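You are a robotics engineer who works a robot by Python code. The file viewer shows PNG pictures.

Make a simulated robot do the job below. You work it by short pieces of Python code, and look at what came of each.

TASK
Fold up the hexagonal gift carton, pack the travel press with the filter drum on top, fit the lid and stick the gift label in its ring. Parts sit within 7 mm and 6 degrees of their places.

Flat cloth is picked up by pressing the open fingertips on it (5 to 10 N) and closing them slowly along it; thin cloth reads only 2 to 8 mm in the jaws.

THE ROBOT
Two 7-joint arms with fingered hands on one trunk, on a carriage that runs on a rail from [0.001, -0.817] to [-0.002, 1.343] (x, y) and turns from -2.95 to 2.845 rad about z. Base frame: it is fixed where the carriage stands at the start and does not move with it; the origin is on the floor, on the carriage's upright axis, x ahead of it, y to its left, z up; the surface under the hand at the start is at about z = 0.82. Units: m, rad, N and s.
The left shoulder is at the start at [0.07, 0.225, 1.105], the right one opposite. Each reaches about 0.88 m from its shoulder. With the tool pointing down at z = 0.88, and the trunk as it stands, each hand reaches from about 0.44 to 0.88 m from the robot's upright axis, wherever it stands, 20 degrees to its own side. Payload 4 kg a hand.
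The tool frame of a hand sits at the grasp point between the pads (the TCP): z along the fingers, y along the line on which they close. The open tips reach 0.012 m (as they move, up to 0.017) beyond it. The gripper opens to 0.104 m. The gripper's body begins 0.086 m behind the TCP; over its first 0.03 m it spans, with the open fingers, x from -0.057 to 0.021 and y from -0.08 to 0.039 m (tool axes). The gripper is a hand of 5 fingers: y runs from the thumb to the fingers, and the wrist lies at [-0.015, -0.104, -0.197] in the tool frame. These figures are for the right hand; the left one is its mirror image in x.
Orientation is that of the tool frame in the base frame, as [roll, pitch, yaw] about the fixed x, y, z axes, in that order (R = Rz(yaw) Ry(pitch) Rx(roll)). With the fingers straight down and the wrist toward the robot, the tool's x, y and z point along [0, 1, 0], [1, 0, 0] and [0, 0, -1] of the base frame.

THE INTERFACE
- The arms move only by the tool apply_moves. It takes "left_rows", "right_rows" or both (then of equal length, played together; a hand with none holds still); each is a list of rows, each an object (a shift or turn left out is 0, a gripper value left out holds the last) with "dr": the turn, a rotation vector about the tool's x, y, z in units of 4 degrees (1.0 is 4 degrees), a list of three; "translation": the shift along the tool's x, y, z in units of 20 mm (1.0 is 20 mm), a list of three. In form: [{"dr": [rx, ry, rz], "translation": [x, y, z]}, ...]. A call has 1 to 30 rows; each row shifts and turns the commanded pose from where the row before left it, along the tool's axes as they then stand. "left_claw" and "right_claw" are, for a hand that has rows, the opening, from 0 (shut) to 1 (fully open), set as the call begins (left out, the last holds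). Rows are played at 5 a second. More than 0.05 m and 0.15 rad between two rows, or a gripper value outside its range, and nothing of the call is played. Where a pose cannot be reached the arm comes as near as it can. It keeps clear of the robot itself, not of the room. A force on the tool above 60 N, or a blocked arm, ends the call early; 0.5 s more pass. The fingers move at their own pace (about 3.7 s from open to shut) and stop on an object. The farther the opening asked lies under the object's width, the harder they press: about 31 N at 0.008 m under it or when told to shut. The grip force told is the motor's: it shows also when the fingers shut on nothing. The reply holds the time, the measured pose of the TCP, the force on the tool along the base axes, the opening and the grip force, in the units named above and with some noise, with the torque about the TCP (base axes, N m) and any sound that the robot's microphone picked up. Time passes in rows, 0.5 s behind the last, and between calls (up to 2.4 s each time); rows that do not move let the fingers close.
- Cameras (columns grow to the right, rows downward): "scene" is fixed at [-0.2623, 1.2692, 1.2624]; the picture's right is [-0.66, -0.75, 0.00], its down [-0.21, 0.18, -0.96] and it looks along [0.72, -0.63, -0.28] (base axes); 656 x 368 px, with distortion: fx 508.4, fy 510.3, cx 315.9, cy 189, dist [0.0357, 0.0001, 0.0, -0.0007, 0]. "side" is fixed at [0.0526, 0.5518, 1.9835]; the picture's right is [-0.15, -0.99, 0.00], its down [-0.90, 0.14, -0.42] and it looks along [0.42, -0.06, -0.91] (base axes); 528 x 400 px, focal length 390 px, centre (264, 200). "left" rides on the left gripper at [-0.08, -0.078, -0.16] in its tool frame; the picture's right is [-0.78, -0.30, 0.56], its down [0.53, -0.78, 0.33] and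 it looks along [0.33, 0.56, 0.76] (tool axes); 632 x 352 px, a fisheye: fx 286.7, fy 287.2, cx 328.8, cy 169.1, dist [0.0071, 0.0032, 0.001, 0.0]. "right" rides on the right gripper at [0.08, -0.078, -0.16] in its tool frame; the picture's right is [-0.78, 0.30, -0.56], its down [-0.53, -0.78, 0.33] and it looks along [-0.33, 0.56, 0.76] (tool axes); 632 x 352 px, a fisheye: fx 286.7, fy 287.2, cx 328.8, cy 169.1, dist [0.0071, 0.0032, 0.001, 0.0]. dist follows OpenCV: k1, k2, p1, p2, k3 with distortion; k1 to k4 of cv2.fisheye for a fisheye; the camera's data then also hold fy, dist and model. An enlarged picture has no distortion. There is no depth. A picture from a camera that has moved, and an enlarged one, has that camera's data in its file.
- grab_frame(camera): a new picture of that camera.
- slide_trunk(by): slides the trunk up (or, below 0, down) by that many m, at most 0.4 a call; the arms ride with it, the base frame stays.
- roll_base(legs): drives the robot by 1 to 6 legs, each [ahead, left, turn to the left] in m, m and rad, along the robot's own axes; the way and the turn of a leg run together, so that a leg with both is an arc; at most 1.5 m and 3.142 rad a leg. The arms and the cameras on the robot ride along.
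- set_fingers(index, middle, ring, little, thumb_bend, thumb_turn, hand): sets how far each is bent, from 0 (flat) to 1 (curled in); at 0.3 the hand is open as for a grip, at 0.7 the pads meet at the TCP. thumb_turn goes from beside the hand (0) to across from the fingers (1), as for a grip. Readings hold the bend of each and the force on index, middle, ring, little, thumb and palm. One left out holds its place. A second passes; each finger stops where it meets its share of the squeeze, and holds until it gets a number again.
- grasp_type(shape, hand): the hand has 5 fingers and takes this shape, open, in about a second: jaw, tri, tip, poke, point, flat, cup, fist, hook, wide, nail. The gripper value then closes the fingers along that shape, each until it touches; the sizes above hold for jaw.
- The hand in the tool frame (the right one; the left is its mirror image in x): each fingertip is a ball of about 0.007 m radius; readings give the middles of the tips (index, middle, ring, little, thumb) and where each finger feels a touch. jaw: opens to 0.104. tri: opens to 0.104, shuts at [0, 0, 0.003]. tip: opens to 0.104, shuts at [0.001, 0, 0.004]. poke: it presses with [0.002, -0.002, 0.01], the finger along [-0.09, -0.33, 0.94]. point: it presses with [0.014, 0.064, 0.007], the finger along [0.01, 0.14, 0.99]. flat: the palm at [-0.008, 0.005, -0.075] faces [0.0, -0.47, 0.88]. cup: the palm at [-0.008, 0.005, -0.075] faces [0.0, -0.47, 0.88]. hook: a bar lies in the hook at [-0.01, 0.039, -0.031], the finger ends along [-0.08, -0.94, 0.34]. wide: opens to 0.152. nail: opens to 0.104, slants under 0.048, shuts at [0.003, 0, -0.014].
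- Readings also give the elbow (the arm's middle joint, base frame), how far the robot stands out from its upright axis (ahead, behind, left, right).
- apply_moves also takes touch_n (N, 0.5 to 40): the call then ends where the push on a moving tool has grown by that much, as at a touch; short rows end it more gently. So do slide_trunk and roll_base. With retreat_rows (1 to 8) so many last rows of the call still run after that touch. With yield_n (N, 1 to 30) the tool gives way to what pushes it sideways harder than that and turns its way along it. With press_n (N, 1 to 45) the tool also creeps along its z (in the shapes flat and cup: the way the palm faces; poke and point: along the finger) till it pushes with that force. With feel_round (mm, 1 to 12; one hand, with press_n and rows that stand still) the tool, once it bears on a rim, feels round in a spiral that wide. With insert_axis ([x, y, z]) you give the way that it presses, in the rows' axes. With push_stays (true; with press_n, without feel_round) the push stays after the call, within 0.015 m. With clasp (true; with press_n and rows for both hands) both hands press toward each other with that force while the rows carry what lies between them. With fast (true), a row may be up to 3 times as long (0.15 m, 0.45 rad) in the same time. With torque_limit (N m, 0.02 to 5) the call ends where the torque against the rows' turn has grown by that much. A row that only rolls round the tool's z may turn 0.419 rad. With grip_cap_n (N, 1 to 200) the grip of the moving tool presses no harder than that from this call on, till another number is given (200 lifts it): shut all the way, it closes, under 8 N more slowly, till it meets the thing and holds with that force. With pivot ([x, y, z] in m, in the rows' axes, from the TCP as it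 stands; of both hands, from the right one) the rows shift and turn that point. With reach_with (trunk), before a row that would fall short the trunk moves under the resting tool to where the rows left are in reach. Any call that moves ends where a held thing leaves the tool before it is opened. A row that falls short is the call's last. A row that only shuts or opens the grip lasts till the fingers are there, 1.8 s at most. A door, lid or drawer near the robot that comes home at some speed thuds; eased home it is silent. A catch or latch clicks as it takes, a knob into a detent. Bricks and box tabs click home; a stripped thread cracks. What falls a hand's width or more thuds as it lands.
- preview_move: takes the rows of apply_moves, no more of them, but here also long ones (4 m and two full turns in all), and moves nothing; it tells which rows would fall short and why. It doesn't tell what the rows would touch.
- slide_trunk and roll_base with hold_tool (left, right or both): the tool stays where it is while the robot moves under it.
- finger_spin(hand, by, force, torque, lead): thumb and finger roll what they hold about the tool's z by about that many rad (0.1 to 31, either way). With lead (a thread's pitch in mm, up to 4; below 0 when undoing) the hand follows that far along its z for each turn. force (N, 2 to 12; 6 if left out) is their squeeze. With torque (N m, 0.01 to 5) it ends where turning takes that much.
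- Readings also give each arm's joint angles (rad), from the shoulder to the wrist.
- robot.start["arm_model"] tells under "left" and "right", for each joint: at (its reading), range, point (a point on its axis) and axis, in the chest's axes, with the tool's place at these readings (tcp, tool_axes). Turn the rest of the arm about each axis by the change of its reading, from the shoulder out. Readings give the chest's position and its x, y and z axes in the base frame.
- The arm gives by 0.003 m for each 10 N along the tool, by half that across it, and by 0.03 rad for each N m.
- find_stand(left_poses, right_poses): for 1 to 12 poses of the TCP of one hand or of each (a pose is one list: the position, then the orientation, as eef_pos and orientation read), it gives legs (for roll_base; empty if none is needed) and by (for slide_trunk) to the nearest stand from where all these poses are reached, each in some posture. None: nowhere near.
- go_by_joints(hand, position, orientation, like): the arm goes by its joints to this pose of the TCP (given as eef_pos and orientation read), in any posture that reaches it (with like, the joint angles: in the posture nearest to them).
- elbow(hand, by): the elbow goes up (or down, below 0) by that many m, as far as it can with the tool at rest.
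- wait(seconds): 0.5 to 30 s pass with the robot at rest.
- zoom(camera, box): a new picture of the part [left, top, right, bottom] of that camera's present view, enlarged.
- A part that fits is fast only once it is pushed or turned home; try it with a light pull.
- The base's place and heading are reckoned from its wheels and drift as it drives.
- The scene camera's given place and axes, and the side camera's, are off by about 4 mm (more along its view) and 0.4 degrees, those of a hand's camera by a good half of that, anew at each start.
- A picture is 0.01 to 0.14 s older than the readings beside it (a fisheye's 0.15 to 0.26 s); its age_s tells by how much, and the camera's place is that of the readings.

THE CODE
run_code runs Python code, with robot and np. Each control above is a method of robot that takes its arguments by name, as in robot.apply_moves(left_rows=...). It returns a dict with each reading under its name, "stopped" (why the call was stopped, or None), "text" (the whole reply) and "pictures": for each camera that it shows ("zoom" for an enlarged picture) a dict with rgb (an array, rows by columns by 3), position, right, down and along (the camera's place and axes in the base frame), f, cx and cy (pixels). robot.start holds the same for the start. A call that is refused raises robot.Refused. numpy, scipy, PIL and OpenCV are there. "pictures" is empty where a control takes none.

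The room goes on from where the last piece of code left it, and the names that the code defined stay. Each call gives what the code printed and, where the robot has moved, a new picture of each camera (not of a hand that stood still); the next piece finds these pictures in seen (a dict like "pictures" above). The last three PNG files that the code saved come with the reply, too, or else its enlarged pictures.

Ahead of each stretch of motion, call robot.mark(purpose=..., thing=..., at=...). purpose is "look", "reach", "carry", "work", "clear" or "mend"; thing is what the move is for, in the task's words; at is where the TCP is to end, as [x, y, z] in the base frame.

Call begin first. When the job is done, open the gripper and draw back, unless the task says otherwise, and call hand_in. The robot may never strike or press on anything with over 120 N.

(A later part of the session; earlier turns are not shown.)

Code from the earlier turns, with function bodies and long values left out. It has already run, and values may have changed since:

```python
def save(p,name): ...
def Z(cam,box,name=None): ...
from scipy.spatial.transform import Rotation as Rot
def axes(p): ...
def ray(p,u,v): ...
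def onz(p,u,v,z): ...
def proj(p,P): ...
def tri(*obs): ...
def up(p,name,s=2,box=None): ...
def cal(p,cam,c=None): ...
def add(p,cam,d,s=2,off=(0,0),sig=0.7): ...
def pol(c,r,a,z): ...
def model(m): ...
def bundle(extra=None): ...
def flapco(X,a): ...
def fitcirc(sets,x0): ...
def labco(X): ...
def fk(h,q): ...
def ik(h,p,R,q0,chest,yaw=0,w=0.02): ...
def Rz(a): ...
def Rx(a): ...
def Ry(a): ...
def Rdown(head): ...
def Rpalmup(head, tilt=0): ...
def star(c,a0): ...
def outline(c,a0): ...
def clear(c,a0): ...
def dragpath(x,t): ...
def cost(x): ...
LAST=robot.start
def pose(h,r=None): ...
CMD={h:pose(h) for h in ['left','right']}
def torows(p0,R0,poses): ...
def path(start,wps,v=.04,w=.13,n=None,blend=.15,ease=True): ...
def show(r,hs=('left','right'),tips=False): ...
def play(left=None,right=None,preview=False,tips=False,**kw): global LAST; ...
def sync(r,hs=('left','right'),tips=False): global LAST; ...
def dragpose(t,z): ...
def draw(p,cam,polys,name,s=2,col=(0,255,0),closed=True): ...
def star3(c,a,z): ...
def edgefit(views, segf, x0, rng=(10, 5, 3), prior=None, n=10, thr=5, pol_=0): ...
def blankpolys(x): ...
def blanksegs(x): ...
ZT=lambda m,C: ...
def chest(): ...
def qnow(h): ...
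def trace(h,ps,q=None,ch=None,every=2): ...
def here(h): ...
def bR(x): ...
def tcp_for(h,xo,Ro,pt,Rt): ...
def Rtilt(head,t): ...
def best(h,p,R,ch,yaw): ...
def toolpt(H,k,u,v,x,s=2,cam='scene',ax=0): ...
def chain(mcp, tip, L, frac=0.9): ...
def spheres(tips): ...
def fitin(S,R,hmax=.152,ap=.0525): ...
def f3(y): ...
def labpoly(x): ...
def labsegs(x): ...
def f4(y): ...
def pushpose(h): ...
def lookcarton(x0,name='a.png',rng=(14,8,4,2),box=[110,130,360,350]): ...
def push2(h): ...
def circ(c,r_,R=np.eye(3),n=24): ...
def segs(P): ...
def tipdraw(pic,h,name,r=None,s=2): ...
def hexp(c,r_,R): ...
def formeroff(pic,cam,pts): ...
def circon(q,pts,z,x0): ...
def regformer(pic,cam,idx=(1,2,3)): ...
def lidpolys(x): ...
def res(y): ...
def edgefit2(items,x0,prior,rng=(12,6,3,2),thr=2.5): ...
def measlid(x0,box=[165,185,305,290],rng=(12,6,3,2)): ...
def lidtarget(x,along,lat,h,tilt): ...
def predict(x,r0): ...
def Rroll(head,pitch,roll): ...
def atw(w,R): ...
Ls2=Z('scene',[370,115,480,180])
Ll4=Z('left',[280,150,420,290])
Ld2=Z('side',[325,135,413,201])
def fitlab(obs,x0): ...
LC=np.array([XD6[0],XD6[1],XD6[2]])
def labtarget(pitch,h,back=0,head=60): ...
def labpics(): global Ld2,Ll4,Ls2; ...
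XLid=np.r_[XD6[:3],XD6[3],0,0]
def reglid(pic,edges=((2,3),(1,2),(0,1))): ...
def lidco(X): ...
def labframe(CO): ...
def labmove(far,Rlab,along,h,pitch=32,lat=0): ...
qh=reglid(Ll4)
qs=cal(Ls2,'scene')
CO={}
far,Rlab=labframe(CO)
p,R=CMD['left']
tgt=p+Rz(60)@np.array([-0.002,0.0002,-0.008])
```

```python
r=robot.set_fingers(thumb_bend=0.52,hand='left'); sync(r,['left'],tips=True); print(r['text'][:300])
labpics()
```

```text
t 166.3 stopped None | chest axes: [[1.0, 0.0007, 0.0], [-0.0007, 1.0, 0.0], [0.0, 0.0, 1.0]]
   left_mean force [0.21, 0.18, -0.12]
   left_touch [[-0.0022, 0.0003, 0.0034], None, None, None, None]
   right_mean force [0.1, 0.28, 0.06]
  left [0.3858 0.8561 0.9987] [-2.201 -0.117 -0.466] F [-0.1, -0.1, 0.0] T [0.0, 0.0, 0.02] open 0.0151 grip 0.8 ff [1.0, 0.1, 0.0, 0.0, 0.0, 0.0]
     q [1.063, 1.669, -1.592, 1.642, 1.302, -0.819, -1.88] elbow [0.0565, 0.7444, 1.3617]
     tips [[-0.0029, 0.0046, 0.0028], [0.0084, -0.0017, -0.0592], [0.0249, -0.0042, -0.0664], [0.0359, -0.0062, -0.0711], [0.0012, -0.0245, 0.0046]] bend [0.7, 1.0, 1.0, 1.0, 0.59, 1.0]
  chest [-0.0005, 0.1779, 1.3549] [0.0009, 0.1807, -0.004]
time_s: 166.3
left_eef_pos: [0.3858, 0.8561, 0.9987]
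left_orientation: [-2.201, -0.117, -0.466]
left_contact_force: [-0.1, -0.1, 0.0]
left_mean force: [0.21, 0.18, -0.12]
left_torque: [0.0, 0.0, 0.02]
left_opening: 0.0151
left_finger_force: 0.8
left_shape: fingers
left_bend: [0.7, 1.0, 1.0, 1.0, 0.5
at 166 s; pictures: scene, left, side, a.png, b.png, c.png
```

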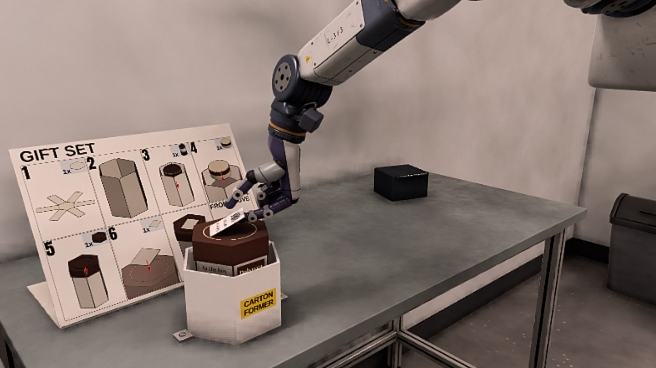

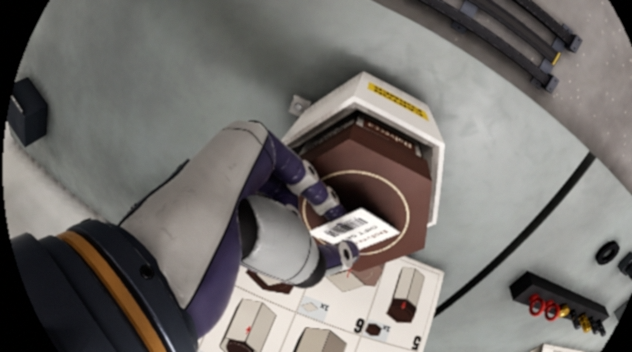

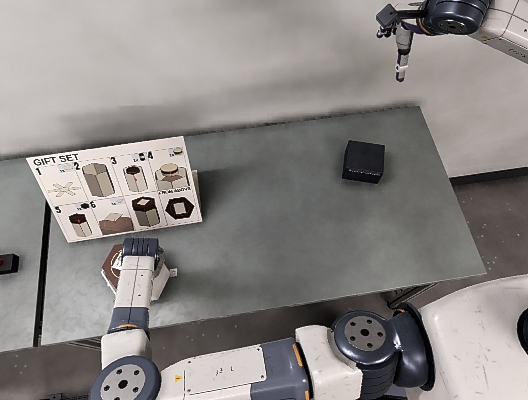

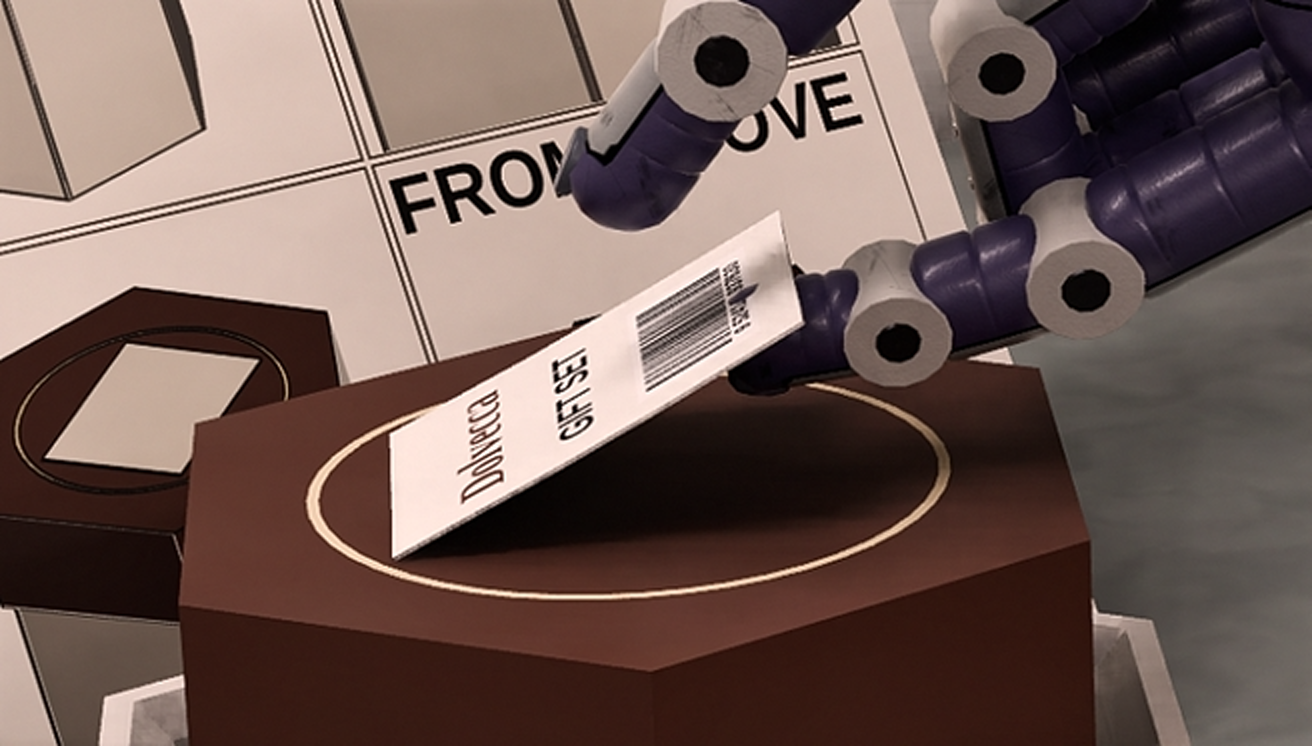

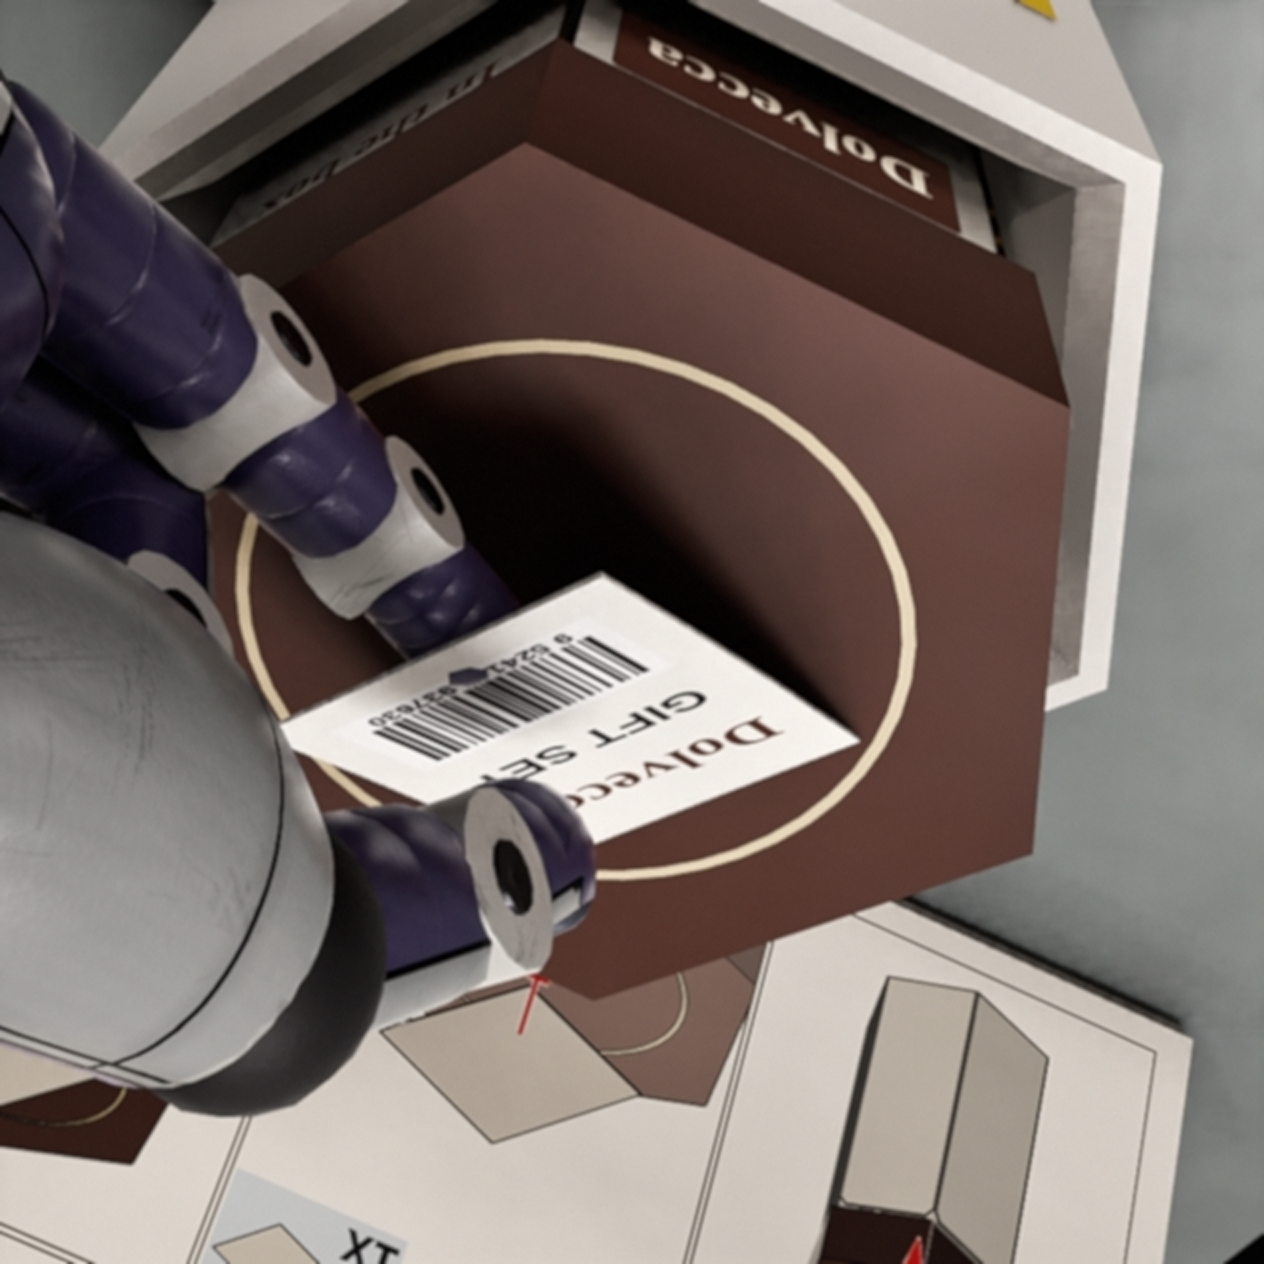

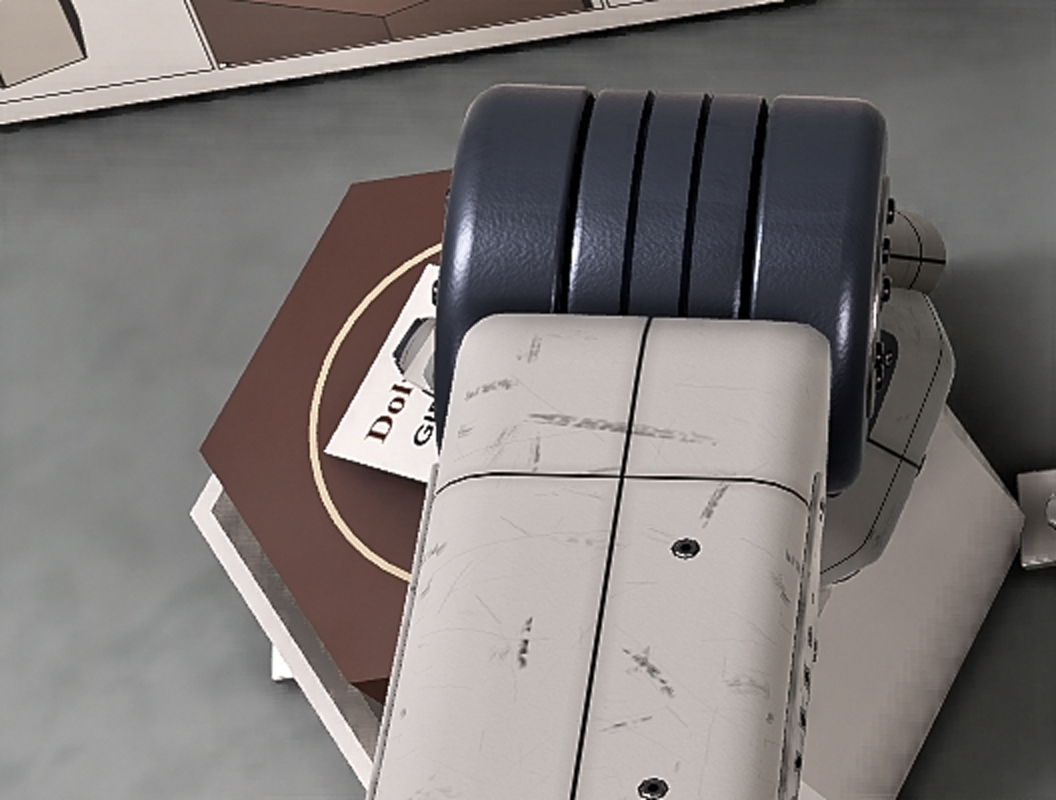

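```python
r=robot.wait(seconds=0.5); sync(r,['left'],tips=True)
A=Z('scene',[222,198,262,228]); B=Z('left',[305,190,375,240]); up(A,'a.png'); up(B,'b.png')
```

```text
t 166.8 stopped None | chest axes: [[1.0, 0.0007, 0.0], [-0.0007, 1.0, 0.0], [0.0, 0.0, 1.0]]
   left_mean force [0.0, -0.17, -0.15]
   left_touch [[-0.0022, -0.0004, 0.0027], None, None, None, None]
   right_mean force [0.08, -0.27, -0.08]
  left [0.3858 0.8561 0.9987] [-2.201 -0.117 -0.466] F [-0.3, -0.1, 0.3] T [0.0, -0.02, 0.01] open 0.0206 grip 0.9 ff [1.0, 0.0, 0.1, 0.1, 0.0, 0.1]
     q [1.063, 1.669, -1.592, 1.642, 1.302, -0.819, -1.88] elbow [0.0565, 0.7444, 1.3617]
     tips [[-0.0029, 0.0046, 0.0028], [0.0084, -0.0017, -0.0592], [0.0249, -0.0042, -0.0664], [0.0359, -0.0062, -0.0711], [0.0019, -0.0308, 0.0037]] bend [0.7, 1.0, 1.0, 1.0, 0.55, 1.0]
  chest [-0.0005, 0.1779, 1.3549] [0.0009, 0.1807, -0.004]
at 167 s; pictures: scene, left, side, a.png, b.png
```

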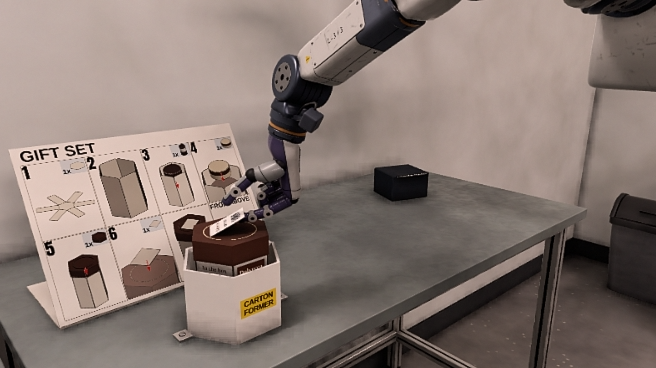

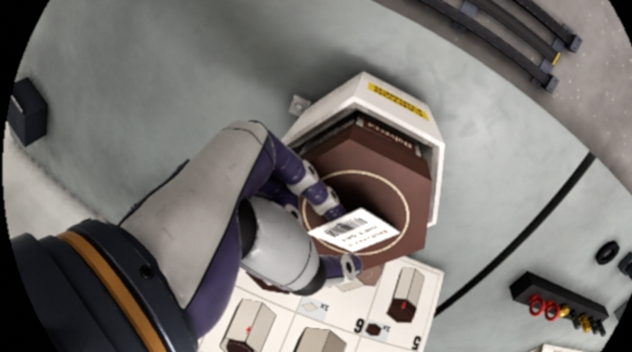

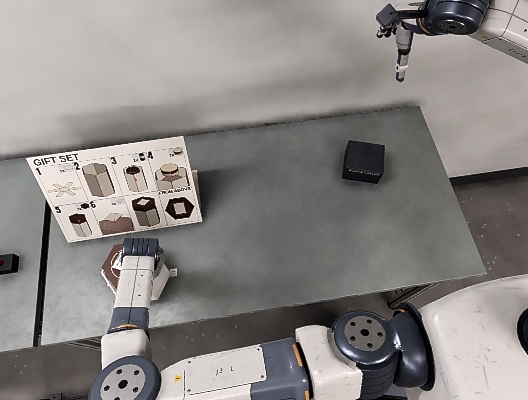

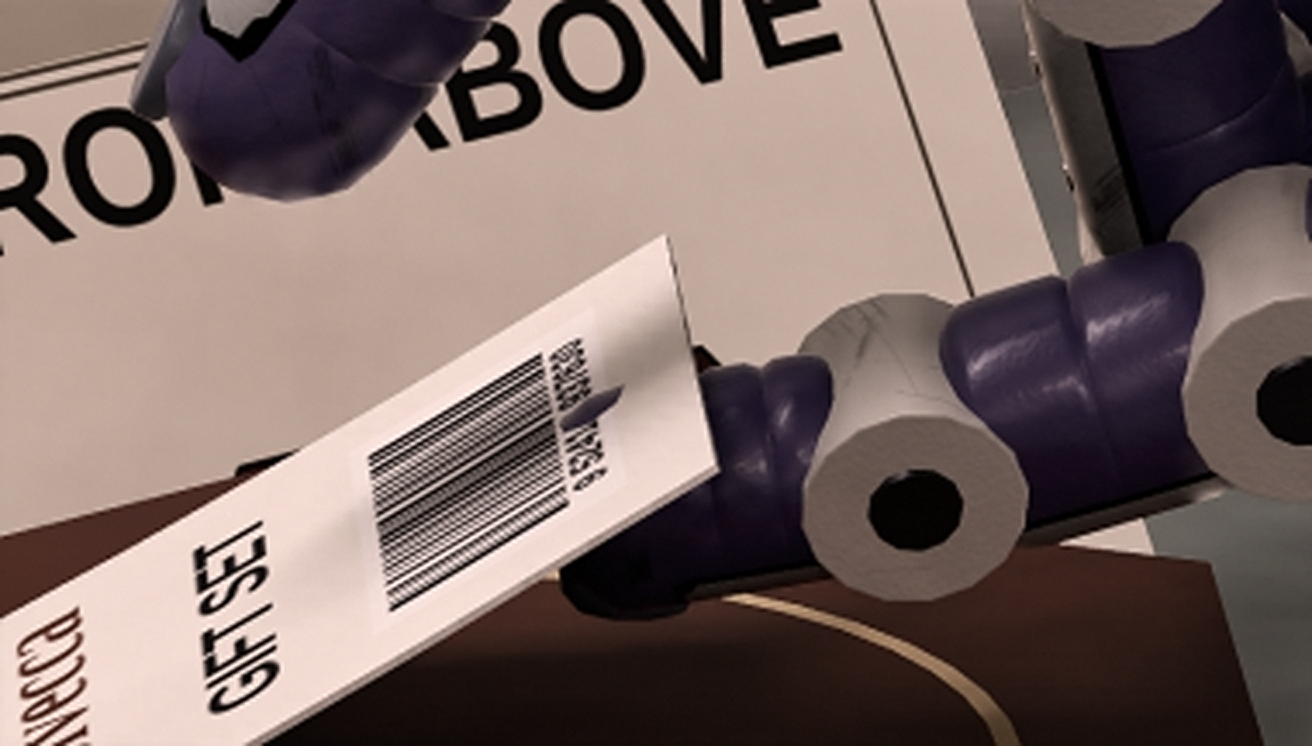

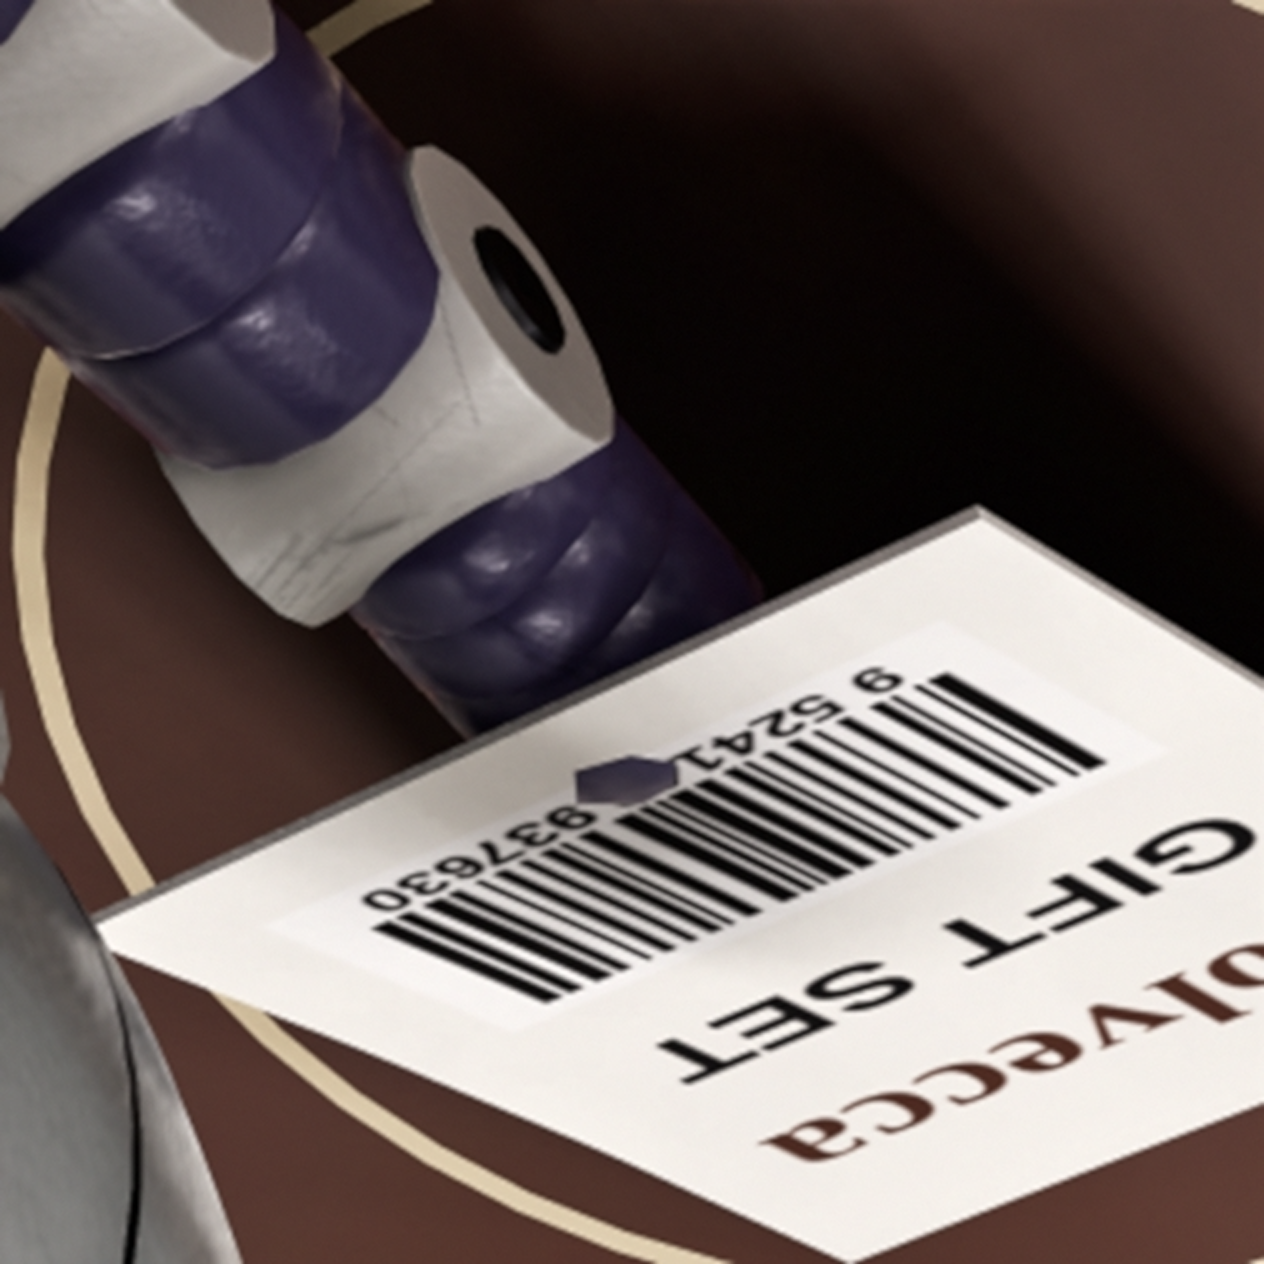

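```python
p,R=CMD['left']
tgt=p+Rz(60)@np.array([-0.0038,0.0,0.0015])
robot.mark(purpose='clear',thing='gift label',at=[float(x) for x in tgt])
r=play(left=path((p,R),[(tgt,R)],n=2)+[(tgt,R)]*2,tips=True)
labpics()
```

```text
left 4 rows; off by [-0.0018  0.0002 -0.0004] 0.0
t 167.6 stopped None | chest axes: [[1.0, 0.0007, -0.0001], [-0.0007, 1.0, 0.0], [0.0001, 0.0, 1.0]]
   left_mean force [-0.04, 0.2, -0.13]
   left_touch [[-0.0016, 0.0009, 0.0033], None, None, None, None]
   right_mean force [-0.28, -0.46, 0.0]
   left joints allow a turn about the tool's z of [2.269, -0.873]
  left [0.3821 0.853  0.9998] [-2.201 -0.117 -0.466] F [-0.1, -1.2, 0.4] T [-0.02, -0.03, 0.02] open 0.0197 grip 0.5 ff [1.0, 0.0, 0.0, 0.0, 0.0, 0.1]
     q [1.063, 1.676, -1.59, 1.66, 1.292, -0.822, -1.866] elbow [0.0512, 0.7425, 1.3603]
     tips [[-0.0029, 0.0046, 0.0028], [0.0084, -0.0017, -0.0592], [0.0249, -0.0042, -0.0664], [0.0359, -0.0062, -0.0711], [0.0019, -0.0293, 0.0043]] bend [0.7, 1.0, 1.0, 1.0, 0.56, 1.0]
  chest [-0.0004, 0.1779, 1.3549] [0.0009, 0.1807, -0.004]
at 168 s; pictures: scene, left, side, a.png, b.png, c.png
```

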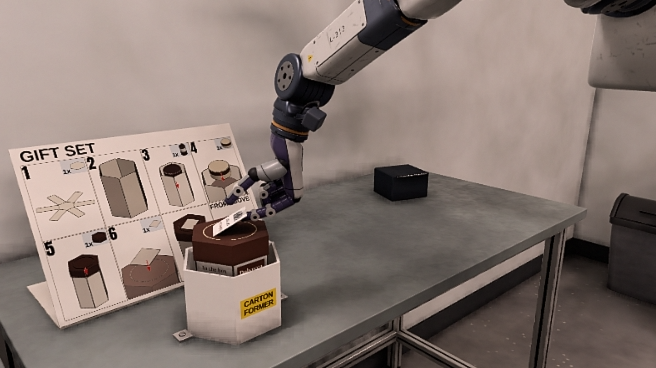

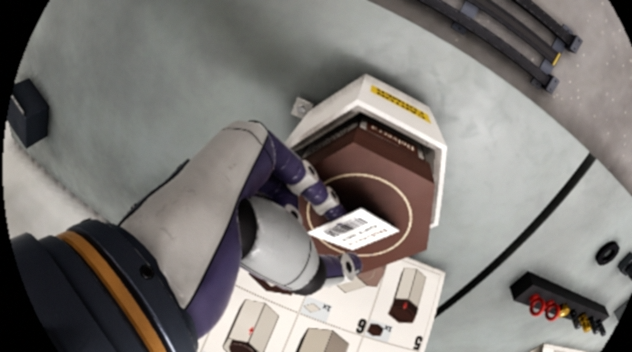

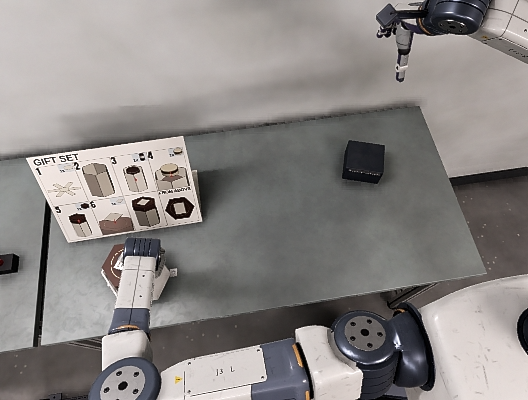

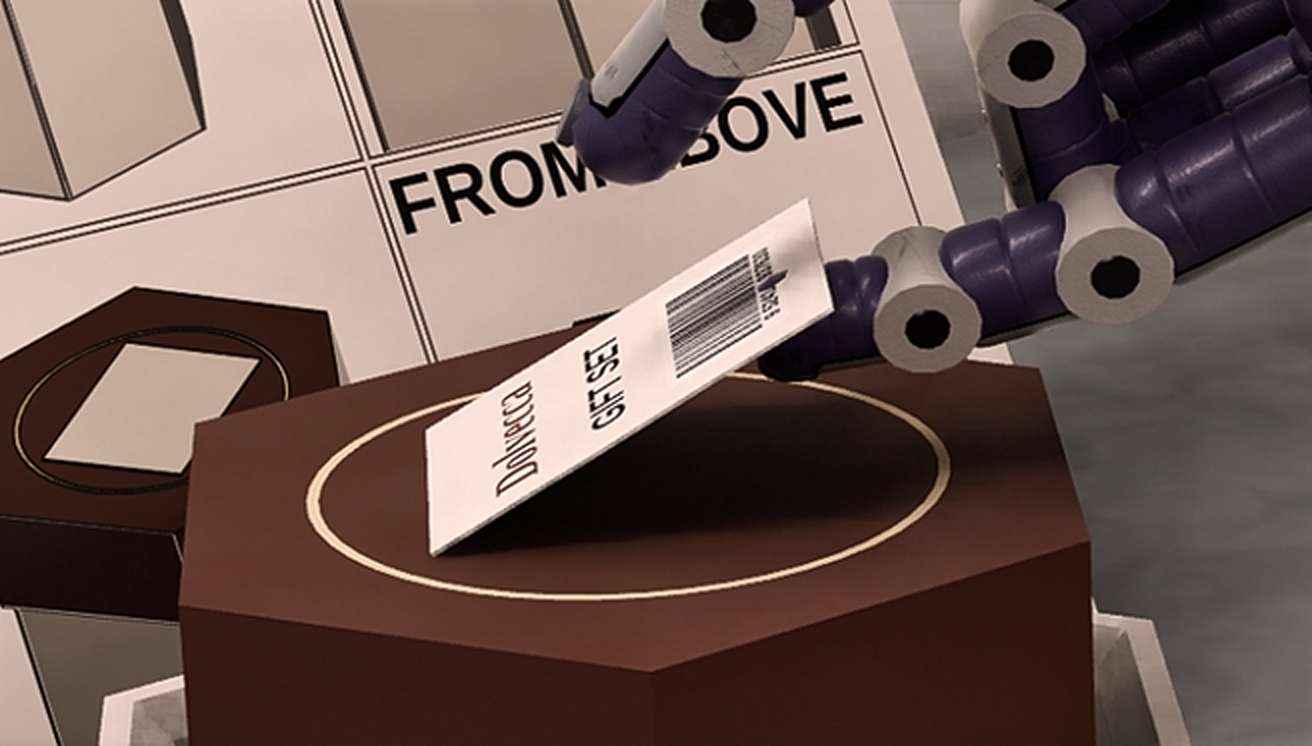

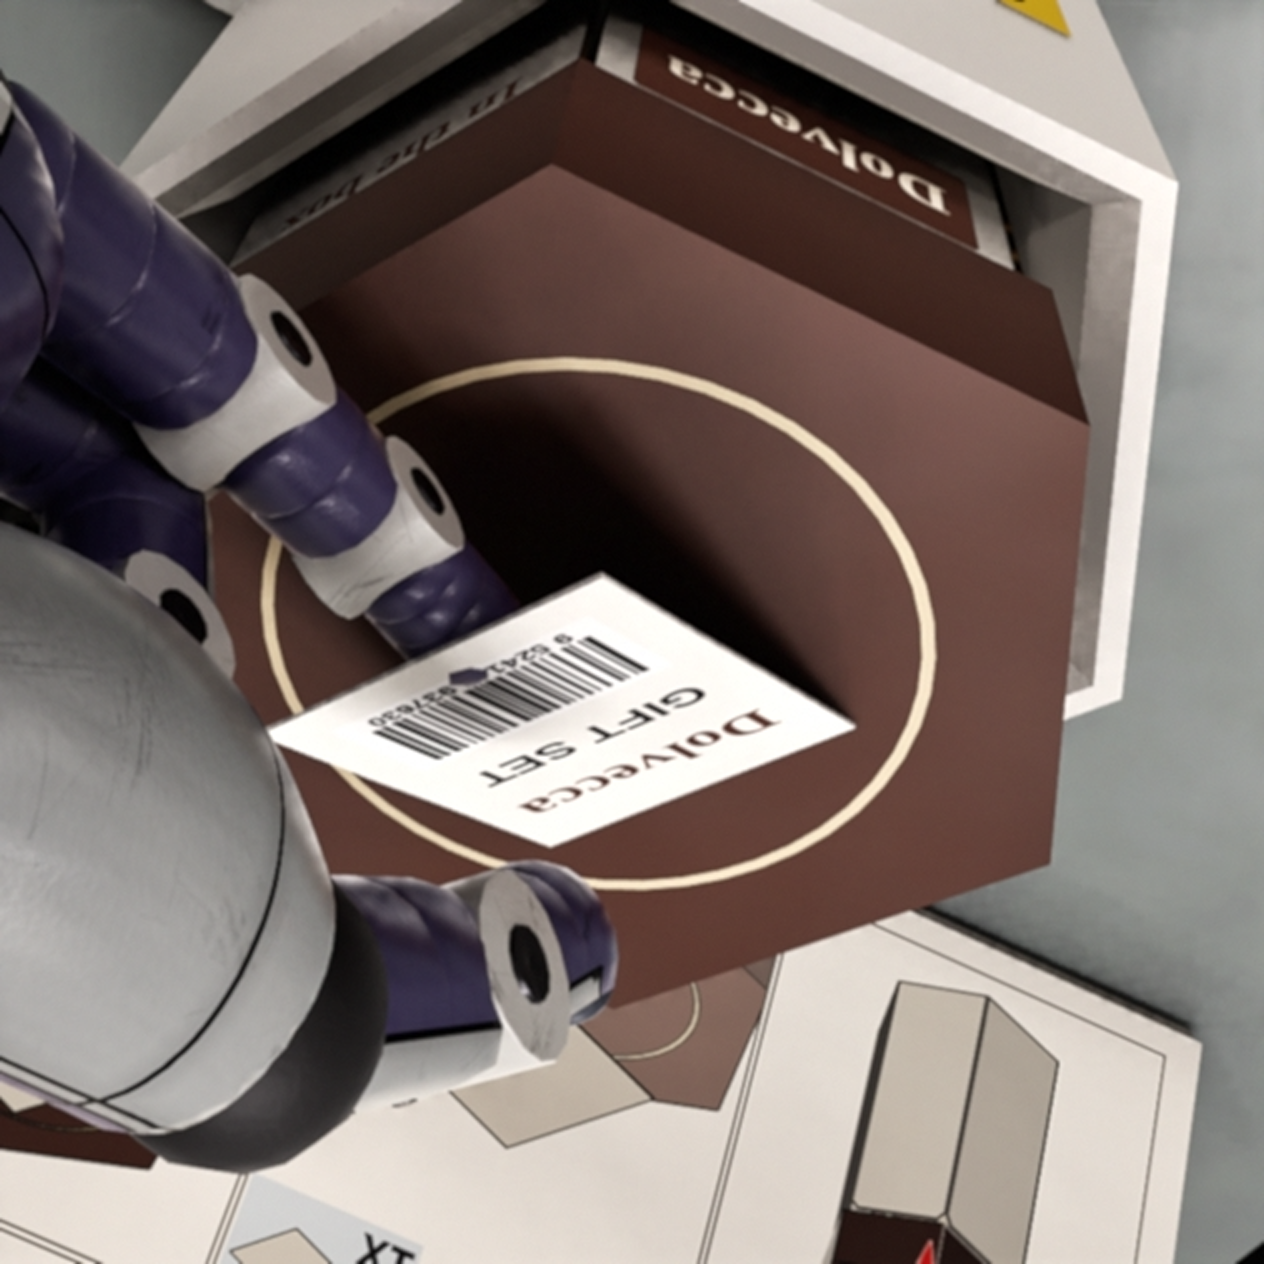

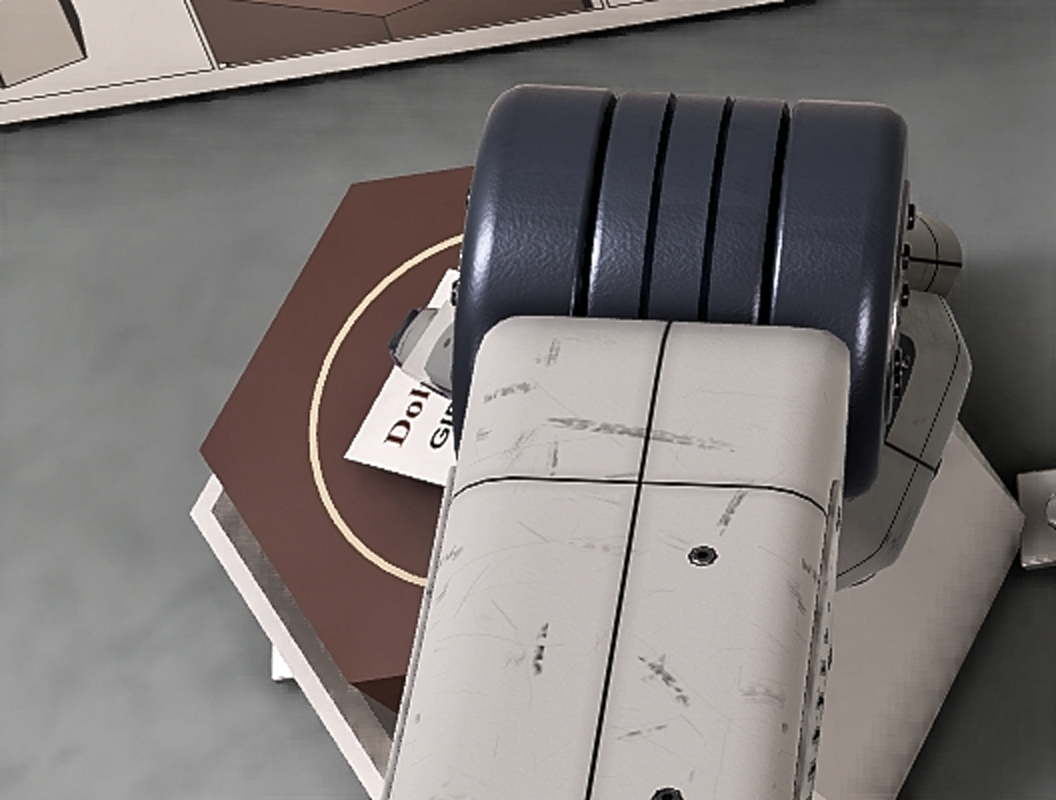

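```python
qh=reglid(Ll4); qs=cal(Ls2,'scene')
p,R=pose('left')
for k,a,b in (('TL',(432,556),(855,727)),('TR',(425,432),(551,847)),('BL',(834,309),(602,573)),('BR',(808,198),(268,733)),('DIP',(929,328),(426,488)),('PIP',(1115,277),(292,338))):
    X,e=tri((qs,a[0]/2,a[1]/2),(qh,b[0]/2,b[1]/2)); CO[k]=X; print(k,lidco(X).round(4),np.round(e[0],4),'tool',(R.T@(X-p)).round(4))
for t in LAST['left_fingertips']: print(lidco(p+R@np.array(t)).round(4))
print([ (j['range']) for j in robot.start['arm_model']['left']['joints']] if 'joints' in robot.start['arm_model']['left'] else robot.start['arm_model']['left'].keys())
for D in (33,45,56):
    R2=Rot.from_rotvec(-R[:,0]*np.radians(D)).as_matrix()@R
    p2=LC+Rz(60)@np.array([-0.034,-0.004,0.0])
    print(D,(Rz(-60)@R2).round(2))
    trace('left',path((p,R),[(p2,R2)],n=6))
```

```text
fit pts [34, 32] median res 0.4
cam [-0.0033  0.0079  0.0058 -0.0578 -0.0125  0.0043]
TL [ 0.0266  0.0191 -0.0008] 0.0006 tool [-0.0223 -0.01    0.0572]
TR [ 0.0267 -0.026  -0.0011] 0.0002 tool [ 0.0225 -0.004   0.0584]
BL [-0.0268  0.0181  0.0281] 0.0005 tool [-0.0209 -0.0019 -0.003 ]
BR [-0.0266 -0.0251  0.0286] 0.0012 tool [ 0.022   0.0031 -0.0022]
DIP [-0.04    0.0049  0.0199] 0.0007 tool [-0.0095  0.014  -0.0086]
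PIP [-0.0644  0.0077  0.0265] 0.0006 tool [-0.0129  0.0226 -0.0323]
[-0.0249 -0.0007  0.0216]
[-0.0708 -0.0097  0.0642]
[-0.0742 -0.0256  0.0724]
[-0.0762 -0.0362  0.078 ]
[-0.0036 -0.0012  0.0485]
dict_keys(['at', 'range', 'point', 'axis', 'slides', 'tcp', 'tool_axes'])
33 [[ 0.06 -0.93  0.36]
 [-0.99 -0.1  -0.09]
 [ 0.12 -0.35 -0.93]]
0 tcp [0.382 0.852 0.997] q [ 1.07  1.67 -1.59  1.62  1.39 -0.84 -1.96] err 0.0 elb [0.06 0.74 1.36] wr [0.35 0.79 1.15] cam [0.26 0.83 1.15]
2 tcp [0.38  0.848 0.986] q [ 1.09  1.6  -1.57  1.42  1.75 -1.01 -2.28] err 0.0 elb [0.08 0.74 1.35] wr [0.36 0.82 1.15] cam [0.28 0.86 1.15]
4 tcp [0.378 0.845 0.975] q [ 1.09  1.48 -1.56  1.15  1.99 -1.24 -2.52] err 0.0 elb [0.11 0.74 1.33] wr [0.38 0.85 1.14] cam [0.29 0.9  1.14]
5 tcp [0.378 0.844 0.973] q [ 1.09  1.45 -1.56  1.08  2.03 -1.29 -2.57] err 0.0 elb [0.12 0.74 1.33] wr [0.38 0.86 1.14] cam [0.3  0.9  1.14]
45 [[ 0.06 -0.99  0.16]
 [-0.99 -0.07 -0.11]
 [ 0.12 -0.15 -0.98]]
0 tcp [0.382 0.852 0.997] q [ 1.07  1.67 -1.58  1.61  1.43 -0.85 -1.99] err 0.0 elb [0.06 0.74 1.36] wr [0.35 0.79 1.15] cam [0.26 0.83 1.15]
2 tcp [0.38  0.848 0.986] q [ 1.1   1.56 -1.56  1.31  1.87 -1.12 -2.4 ] err 0.0 elb [0.09 0.74 1.34] wr [0.37 0.83 1.15] cam [0.28 0.88 1.15]
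4 tcp [0.378 0.845 0.975] q [ 1.08  1.35 -1.54  0.84  2.11 -1.49 -2.69] err 0.0 elb [0.15 0.73 1.31] wr [0.39 0.88 1.14] cam [0.31 0.93 1.14]
5 tcp [0.378 0.844 0.973] q [ 1.08  1.28 -1.54  0.71  2.14 -1.58 -2.75] err 0.0 elb [0.17 0.72 1.3 ] wr [0.4  0.89 1.14] cam [0.31 0.94 1.13]
56 [[ 0.06 -1.   -0.03]
 [-0.99 -0.05 -0.12]
 [ 0.12  0.04 -0.99]]
0 tcp [0.382 0.852 0.997] q [ 1.08  1.66 -1.58  1.59  1.46 -0.87 -2.02] err 0.0 elb [0.06 0.74 1.36] wr [0.35 0.79 1.15] cam [0.26 0.84 1.15]
2 tcp [0.38  0.848 0.986] q [ 1.11  1.51 -1.55  1.19  1.95 -1.23 -2.49] err 0.0 elb [0.11 0.74 1.34] wr [0.37 0.85 1.16] cam [0.29 0.89 1.15]
4 tcp [0.378 0.845 0.975] q [ 1.08  1.1  -1.52  0.34  2.14 -1.8  -2.91] err 0.0 elb [0.22 0.7  1.28] wr [0.4  0.9  1.13] cam [0.32 0.95 1.13]
5 tcp [0.378 0.844 0.973] q [ 1.03  1.02 -1.19  0.18  1.84 -1.9  -2.97] err 0.006 elb [0.24 0.68 1.26] wr [0.4  0.9  1.13] cam [0.33 0.96 1.12]
at 168 s; pictures: none, as the robot has not moved
```

```python
XC0=np.array([0.0031,-0.004,-0.0014,0.0048,0.004,0.0016])
def corr(q,x):
    Ri=Rot.from_rotvec(x[3:]).as_matrix().T; q=dict(q); q['position']=q['position']-Ri@x[:3]
    for k in('right','down','along'): q[k]=Ri@q[k]
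    return q
from scipy.optimize import least_squares
def regpts(pic,pts,s=2):
    # pts: list of (X, (u,v) in s-times upscaled px)
    q=cal(pic,'left')
    def f(x):
        qq=corr(q,x); return np.r_[np.concatenate([np.array(proj(qq,X))[:2]-np.array(uv)/s for X,uv in pts]),(x-XC0)/np.array([.003]*3+[.003]*3)*0.5]
    o=least_squares(f,XC0,x_scale=1e-3); print('cam',o.x.round(4),'res',o.fun[:-6].round(1)); return corr(q,o.x)
t_,b_,ring_=lidpolys(XLid)
q0=corr(cal(Ll4,'left'),XC0)
for i,X in enumerate(t_): print(i,(np.array(proj(q0,X))*2).round(0))
print(robot.start['arm_model']['left']['range'])
A=Z('scene',[215,150,325,235]); up(A,'a.png')
```

```text
0 [[614. 989.]]
1 [[1049.  845.]]
2 [[1089.  407.]]
3 [[553. 144.]]
4 [[111. 401.]]
5 [[197. 797.]]
[[-1.15192, 2.96706], [-0.40143, 2.56563], [-2.56563, 2.56563], [0.03491, 2.51327], [-2.86234, 2.86234], [-2.00713, 2.00713], [-3.00197, 3.00197]]
at 168 s; pictures: a.png
```

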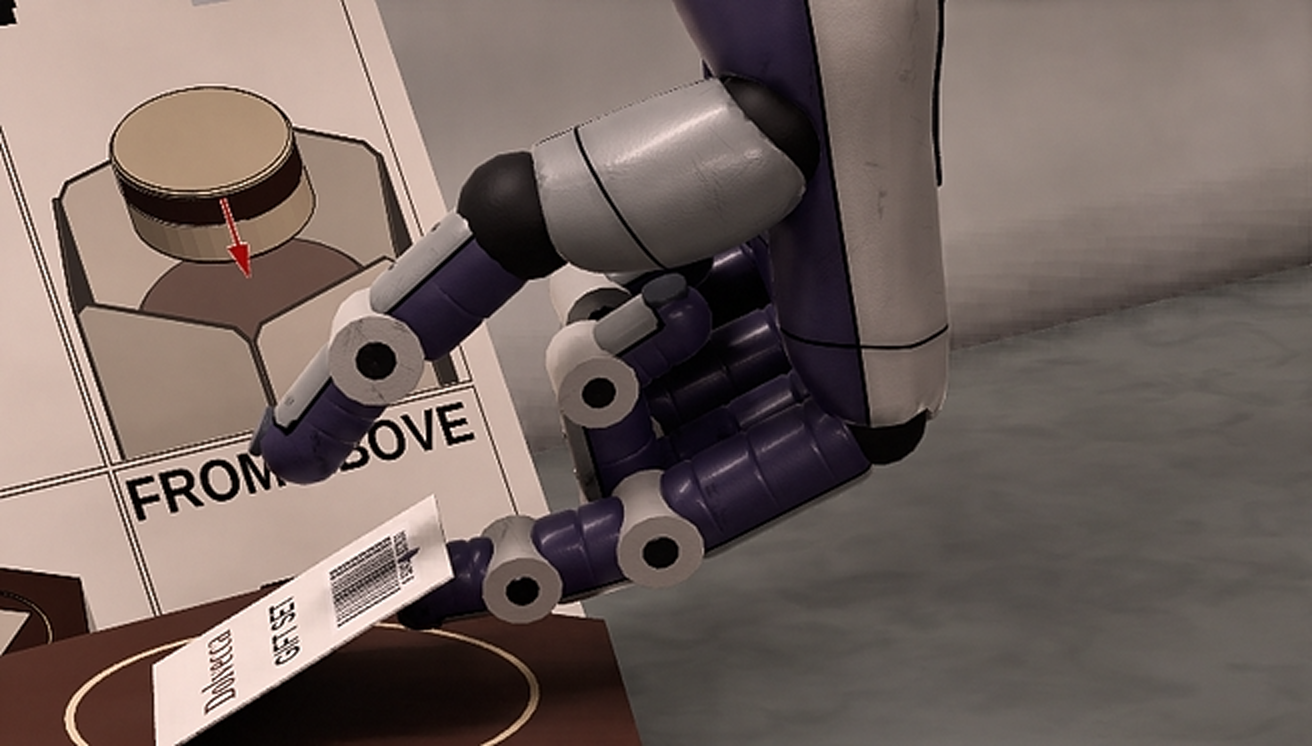

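```python
p,R=pose('left')
robot.mark(purpose='mend',thing='gift label',at=[float(x) for x in p])
r=robot.set_fingers(thumb_bend=0.40,hand='left'); sync(r,['left'],tips=True)
r=robot.set_fingers(index=0.772,hand='left'); sync(r,['left'],tips=True)
Ls2=Z('scene',[177,175,307,248]); Ll4=Z('left',[270,120,450,300]); up(Ls2,'a.png'); up(Ll4,'b.png')
```

```text
t 168.6 stopped None | chest axes: [[1.0, 0.0007, 0.0], [-0.0007, 1.0, 0.0], [0.0, 0.0, 1.0]]
   left_mean force [0.16, -0.08, 0.08]
   left_touch [[-0.0018, 0.0001, 0.0034], None, None, None, None]
   right_mean force [-0.05, 0.36, 0.09]
  left [0.382  0.8531 0.9998] [-2.201 -0.117 -0.466] F [-0.1, -0.1, -0.6] T [-0.02, -0.03, 0.02] open 0.0323 grip 0.4 ff [1.0, 0.0, 0.0, 0.0, 0.1, 0.0]
     q [1.063, 1.676, -1.59, 1.66, 1.293, -0.822, -1.866] elbow [0.0512, 0.7425, 1.3603]
     tips [[-0.0029, 0.0046, 0.0028], [0.0084, -0.0017, -0.0592], [0.0249, -0.0042, -0.0664], [0.0359, -0.0062, -0.0711], [0.0028, -0.042, 0.001]] bend [0.7, 1.0, 1.0, 1.0, 0.49, 1.0]
  chest [-0.0005, 0.1779, 1.3549] [0.0009, 0.1807, -0.004]
t 169.5 stopped None | chest axes: [[1.0, 0.0007, 0.0], [-0.0007, 1.0, 0.0], [0.0, 0.0, 1.0]]
   left_mean force [-0.19, 0.16, 0.18]
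   left_touch [[-0.0035, 0.0021, 0.0032], None, None, None, None]
   right_mean force [0.08, 0.26, -0.1]
  left [0.3821 0.8531 0.9998] [-2.201 -0.117 -0.466] F [-0.7, 0.0, 0.6] T [0.0, -0.03, 0.01] open 0.0348 grip 0.8 ff [1.0, 0.0, 0.1, 0.1, 0.1, 0.1]
     q [1.063, 1.676, -1.59, 1.66, 1.293, -0.822, -1.866] elbow [0.0512, 0.7425, 1.3603]
     tips [[-0.0037, 0.0071, 0.004], [0.0084, -0.0017, -0.0592], [0.0249, -0.0042, -0.0664], [0.0359, -0.0062, -0.0711], [0.0028, -0.042, 0.001]] bend [0.7, 1.0, 1.0, 1.0, 0.49, 1.0]
  chest [-0.0005, 0.1779, 1.3549] [0.0009, 0.1807, -0.004]
at 170 s; pictures: scene, left, side, a.png, b.png
```

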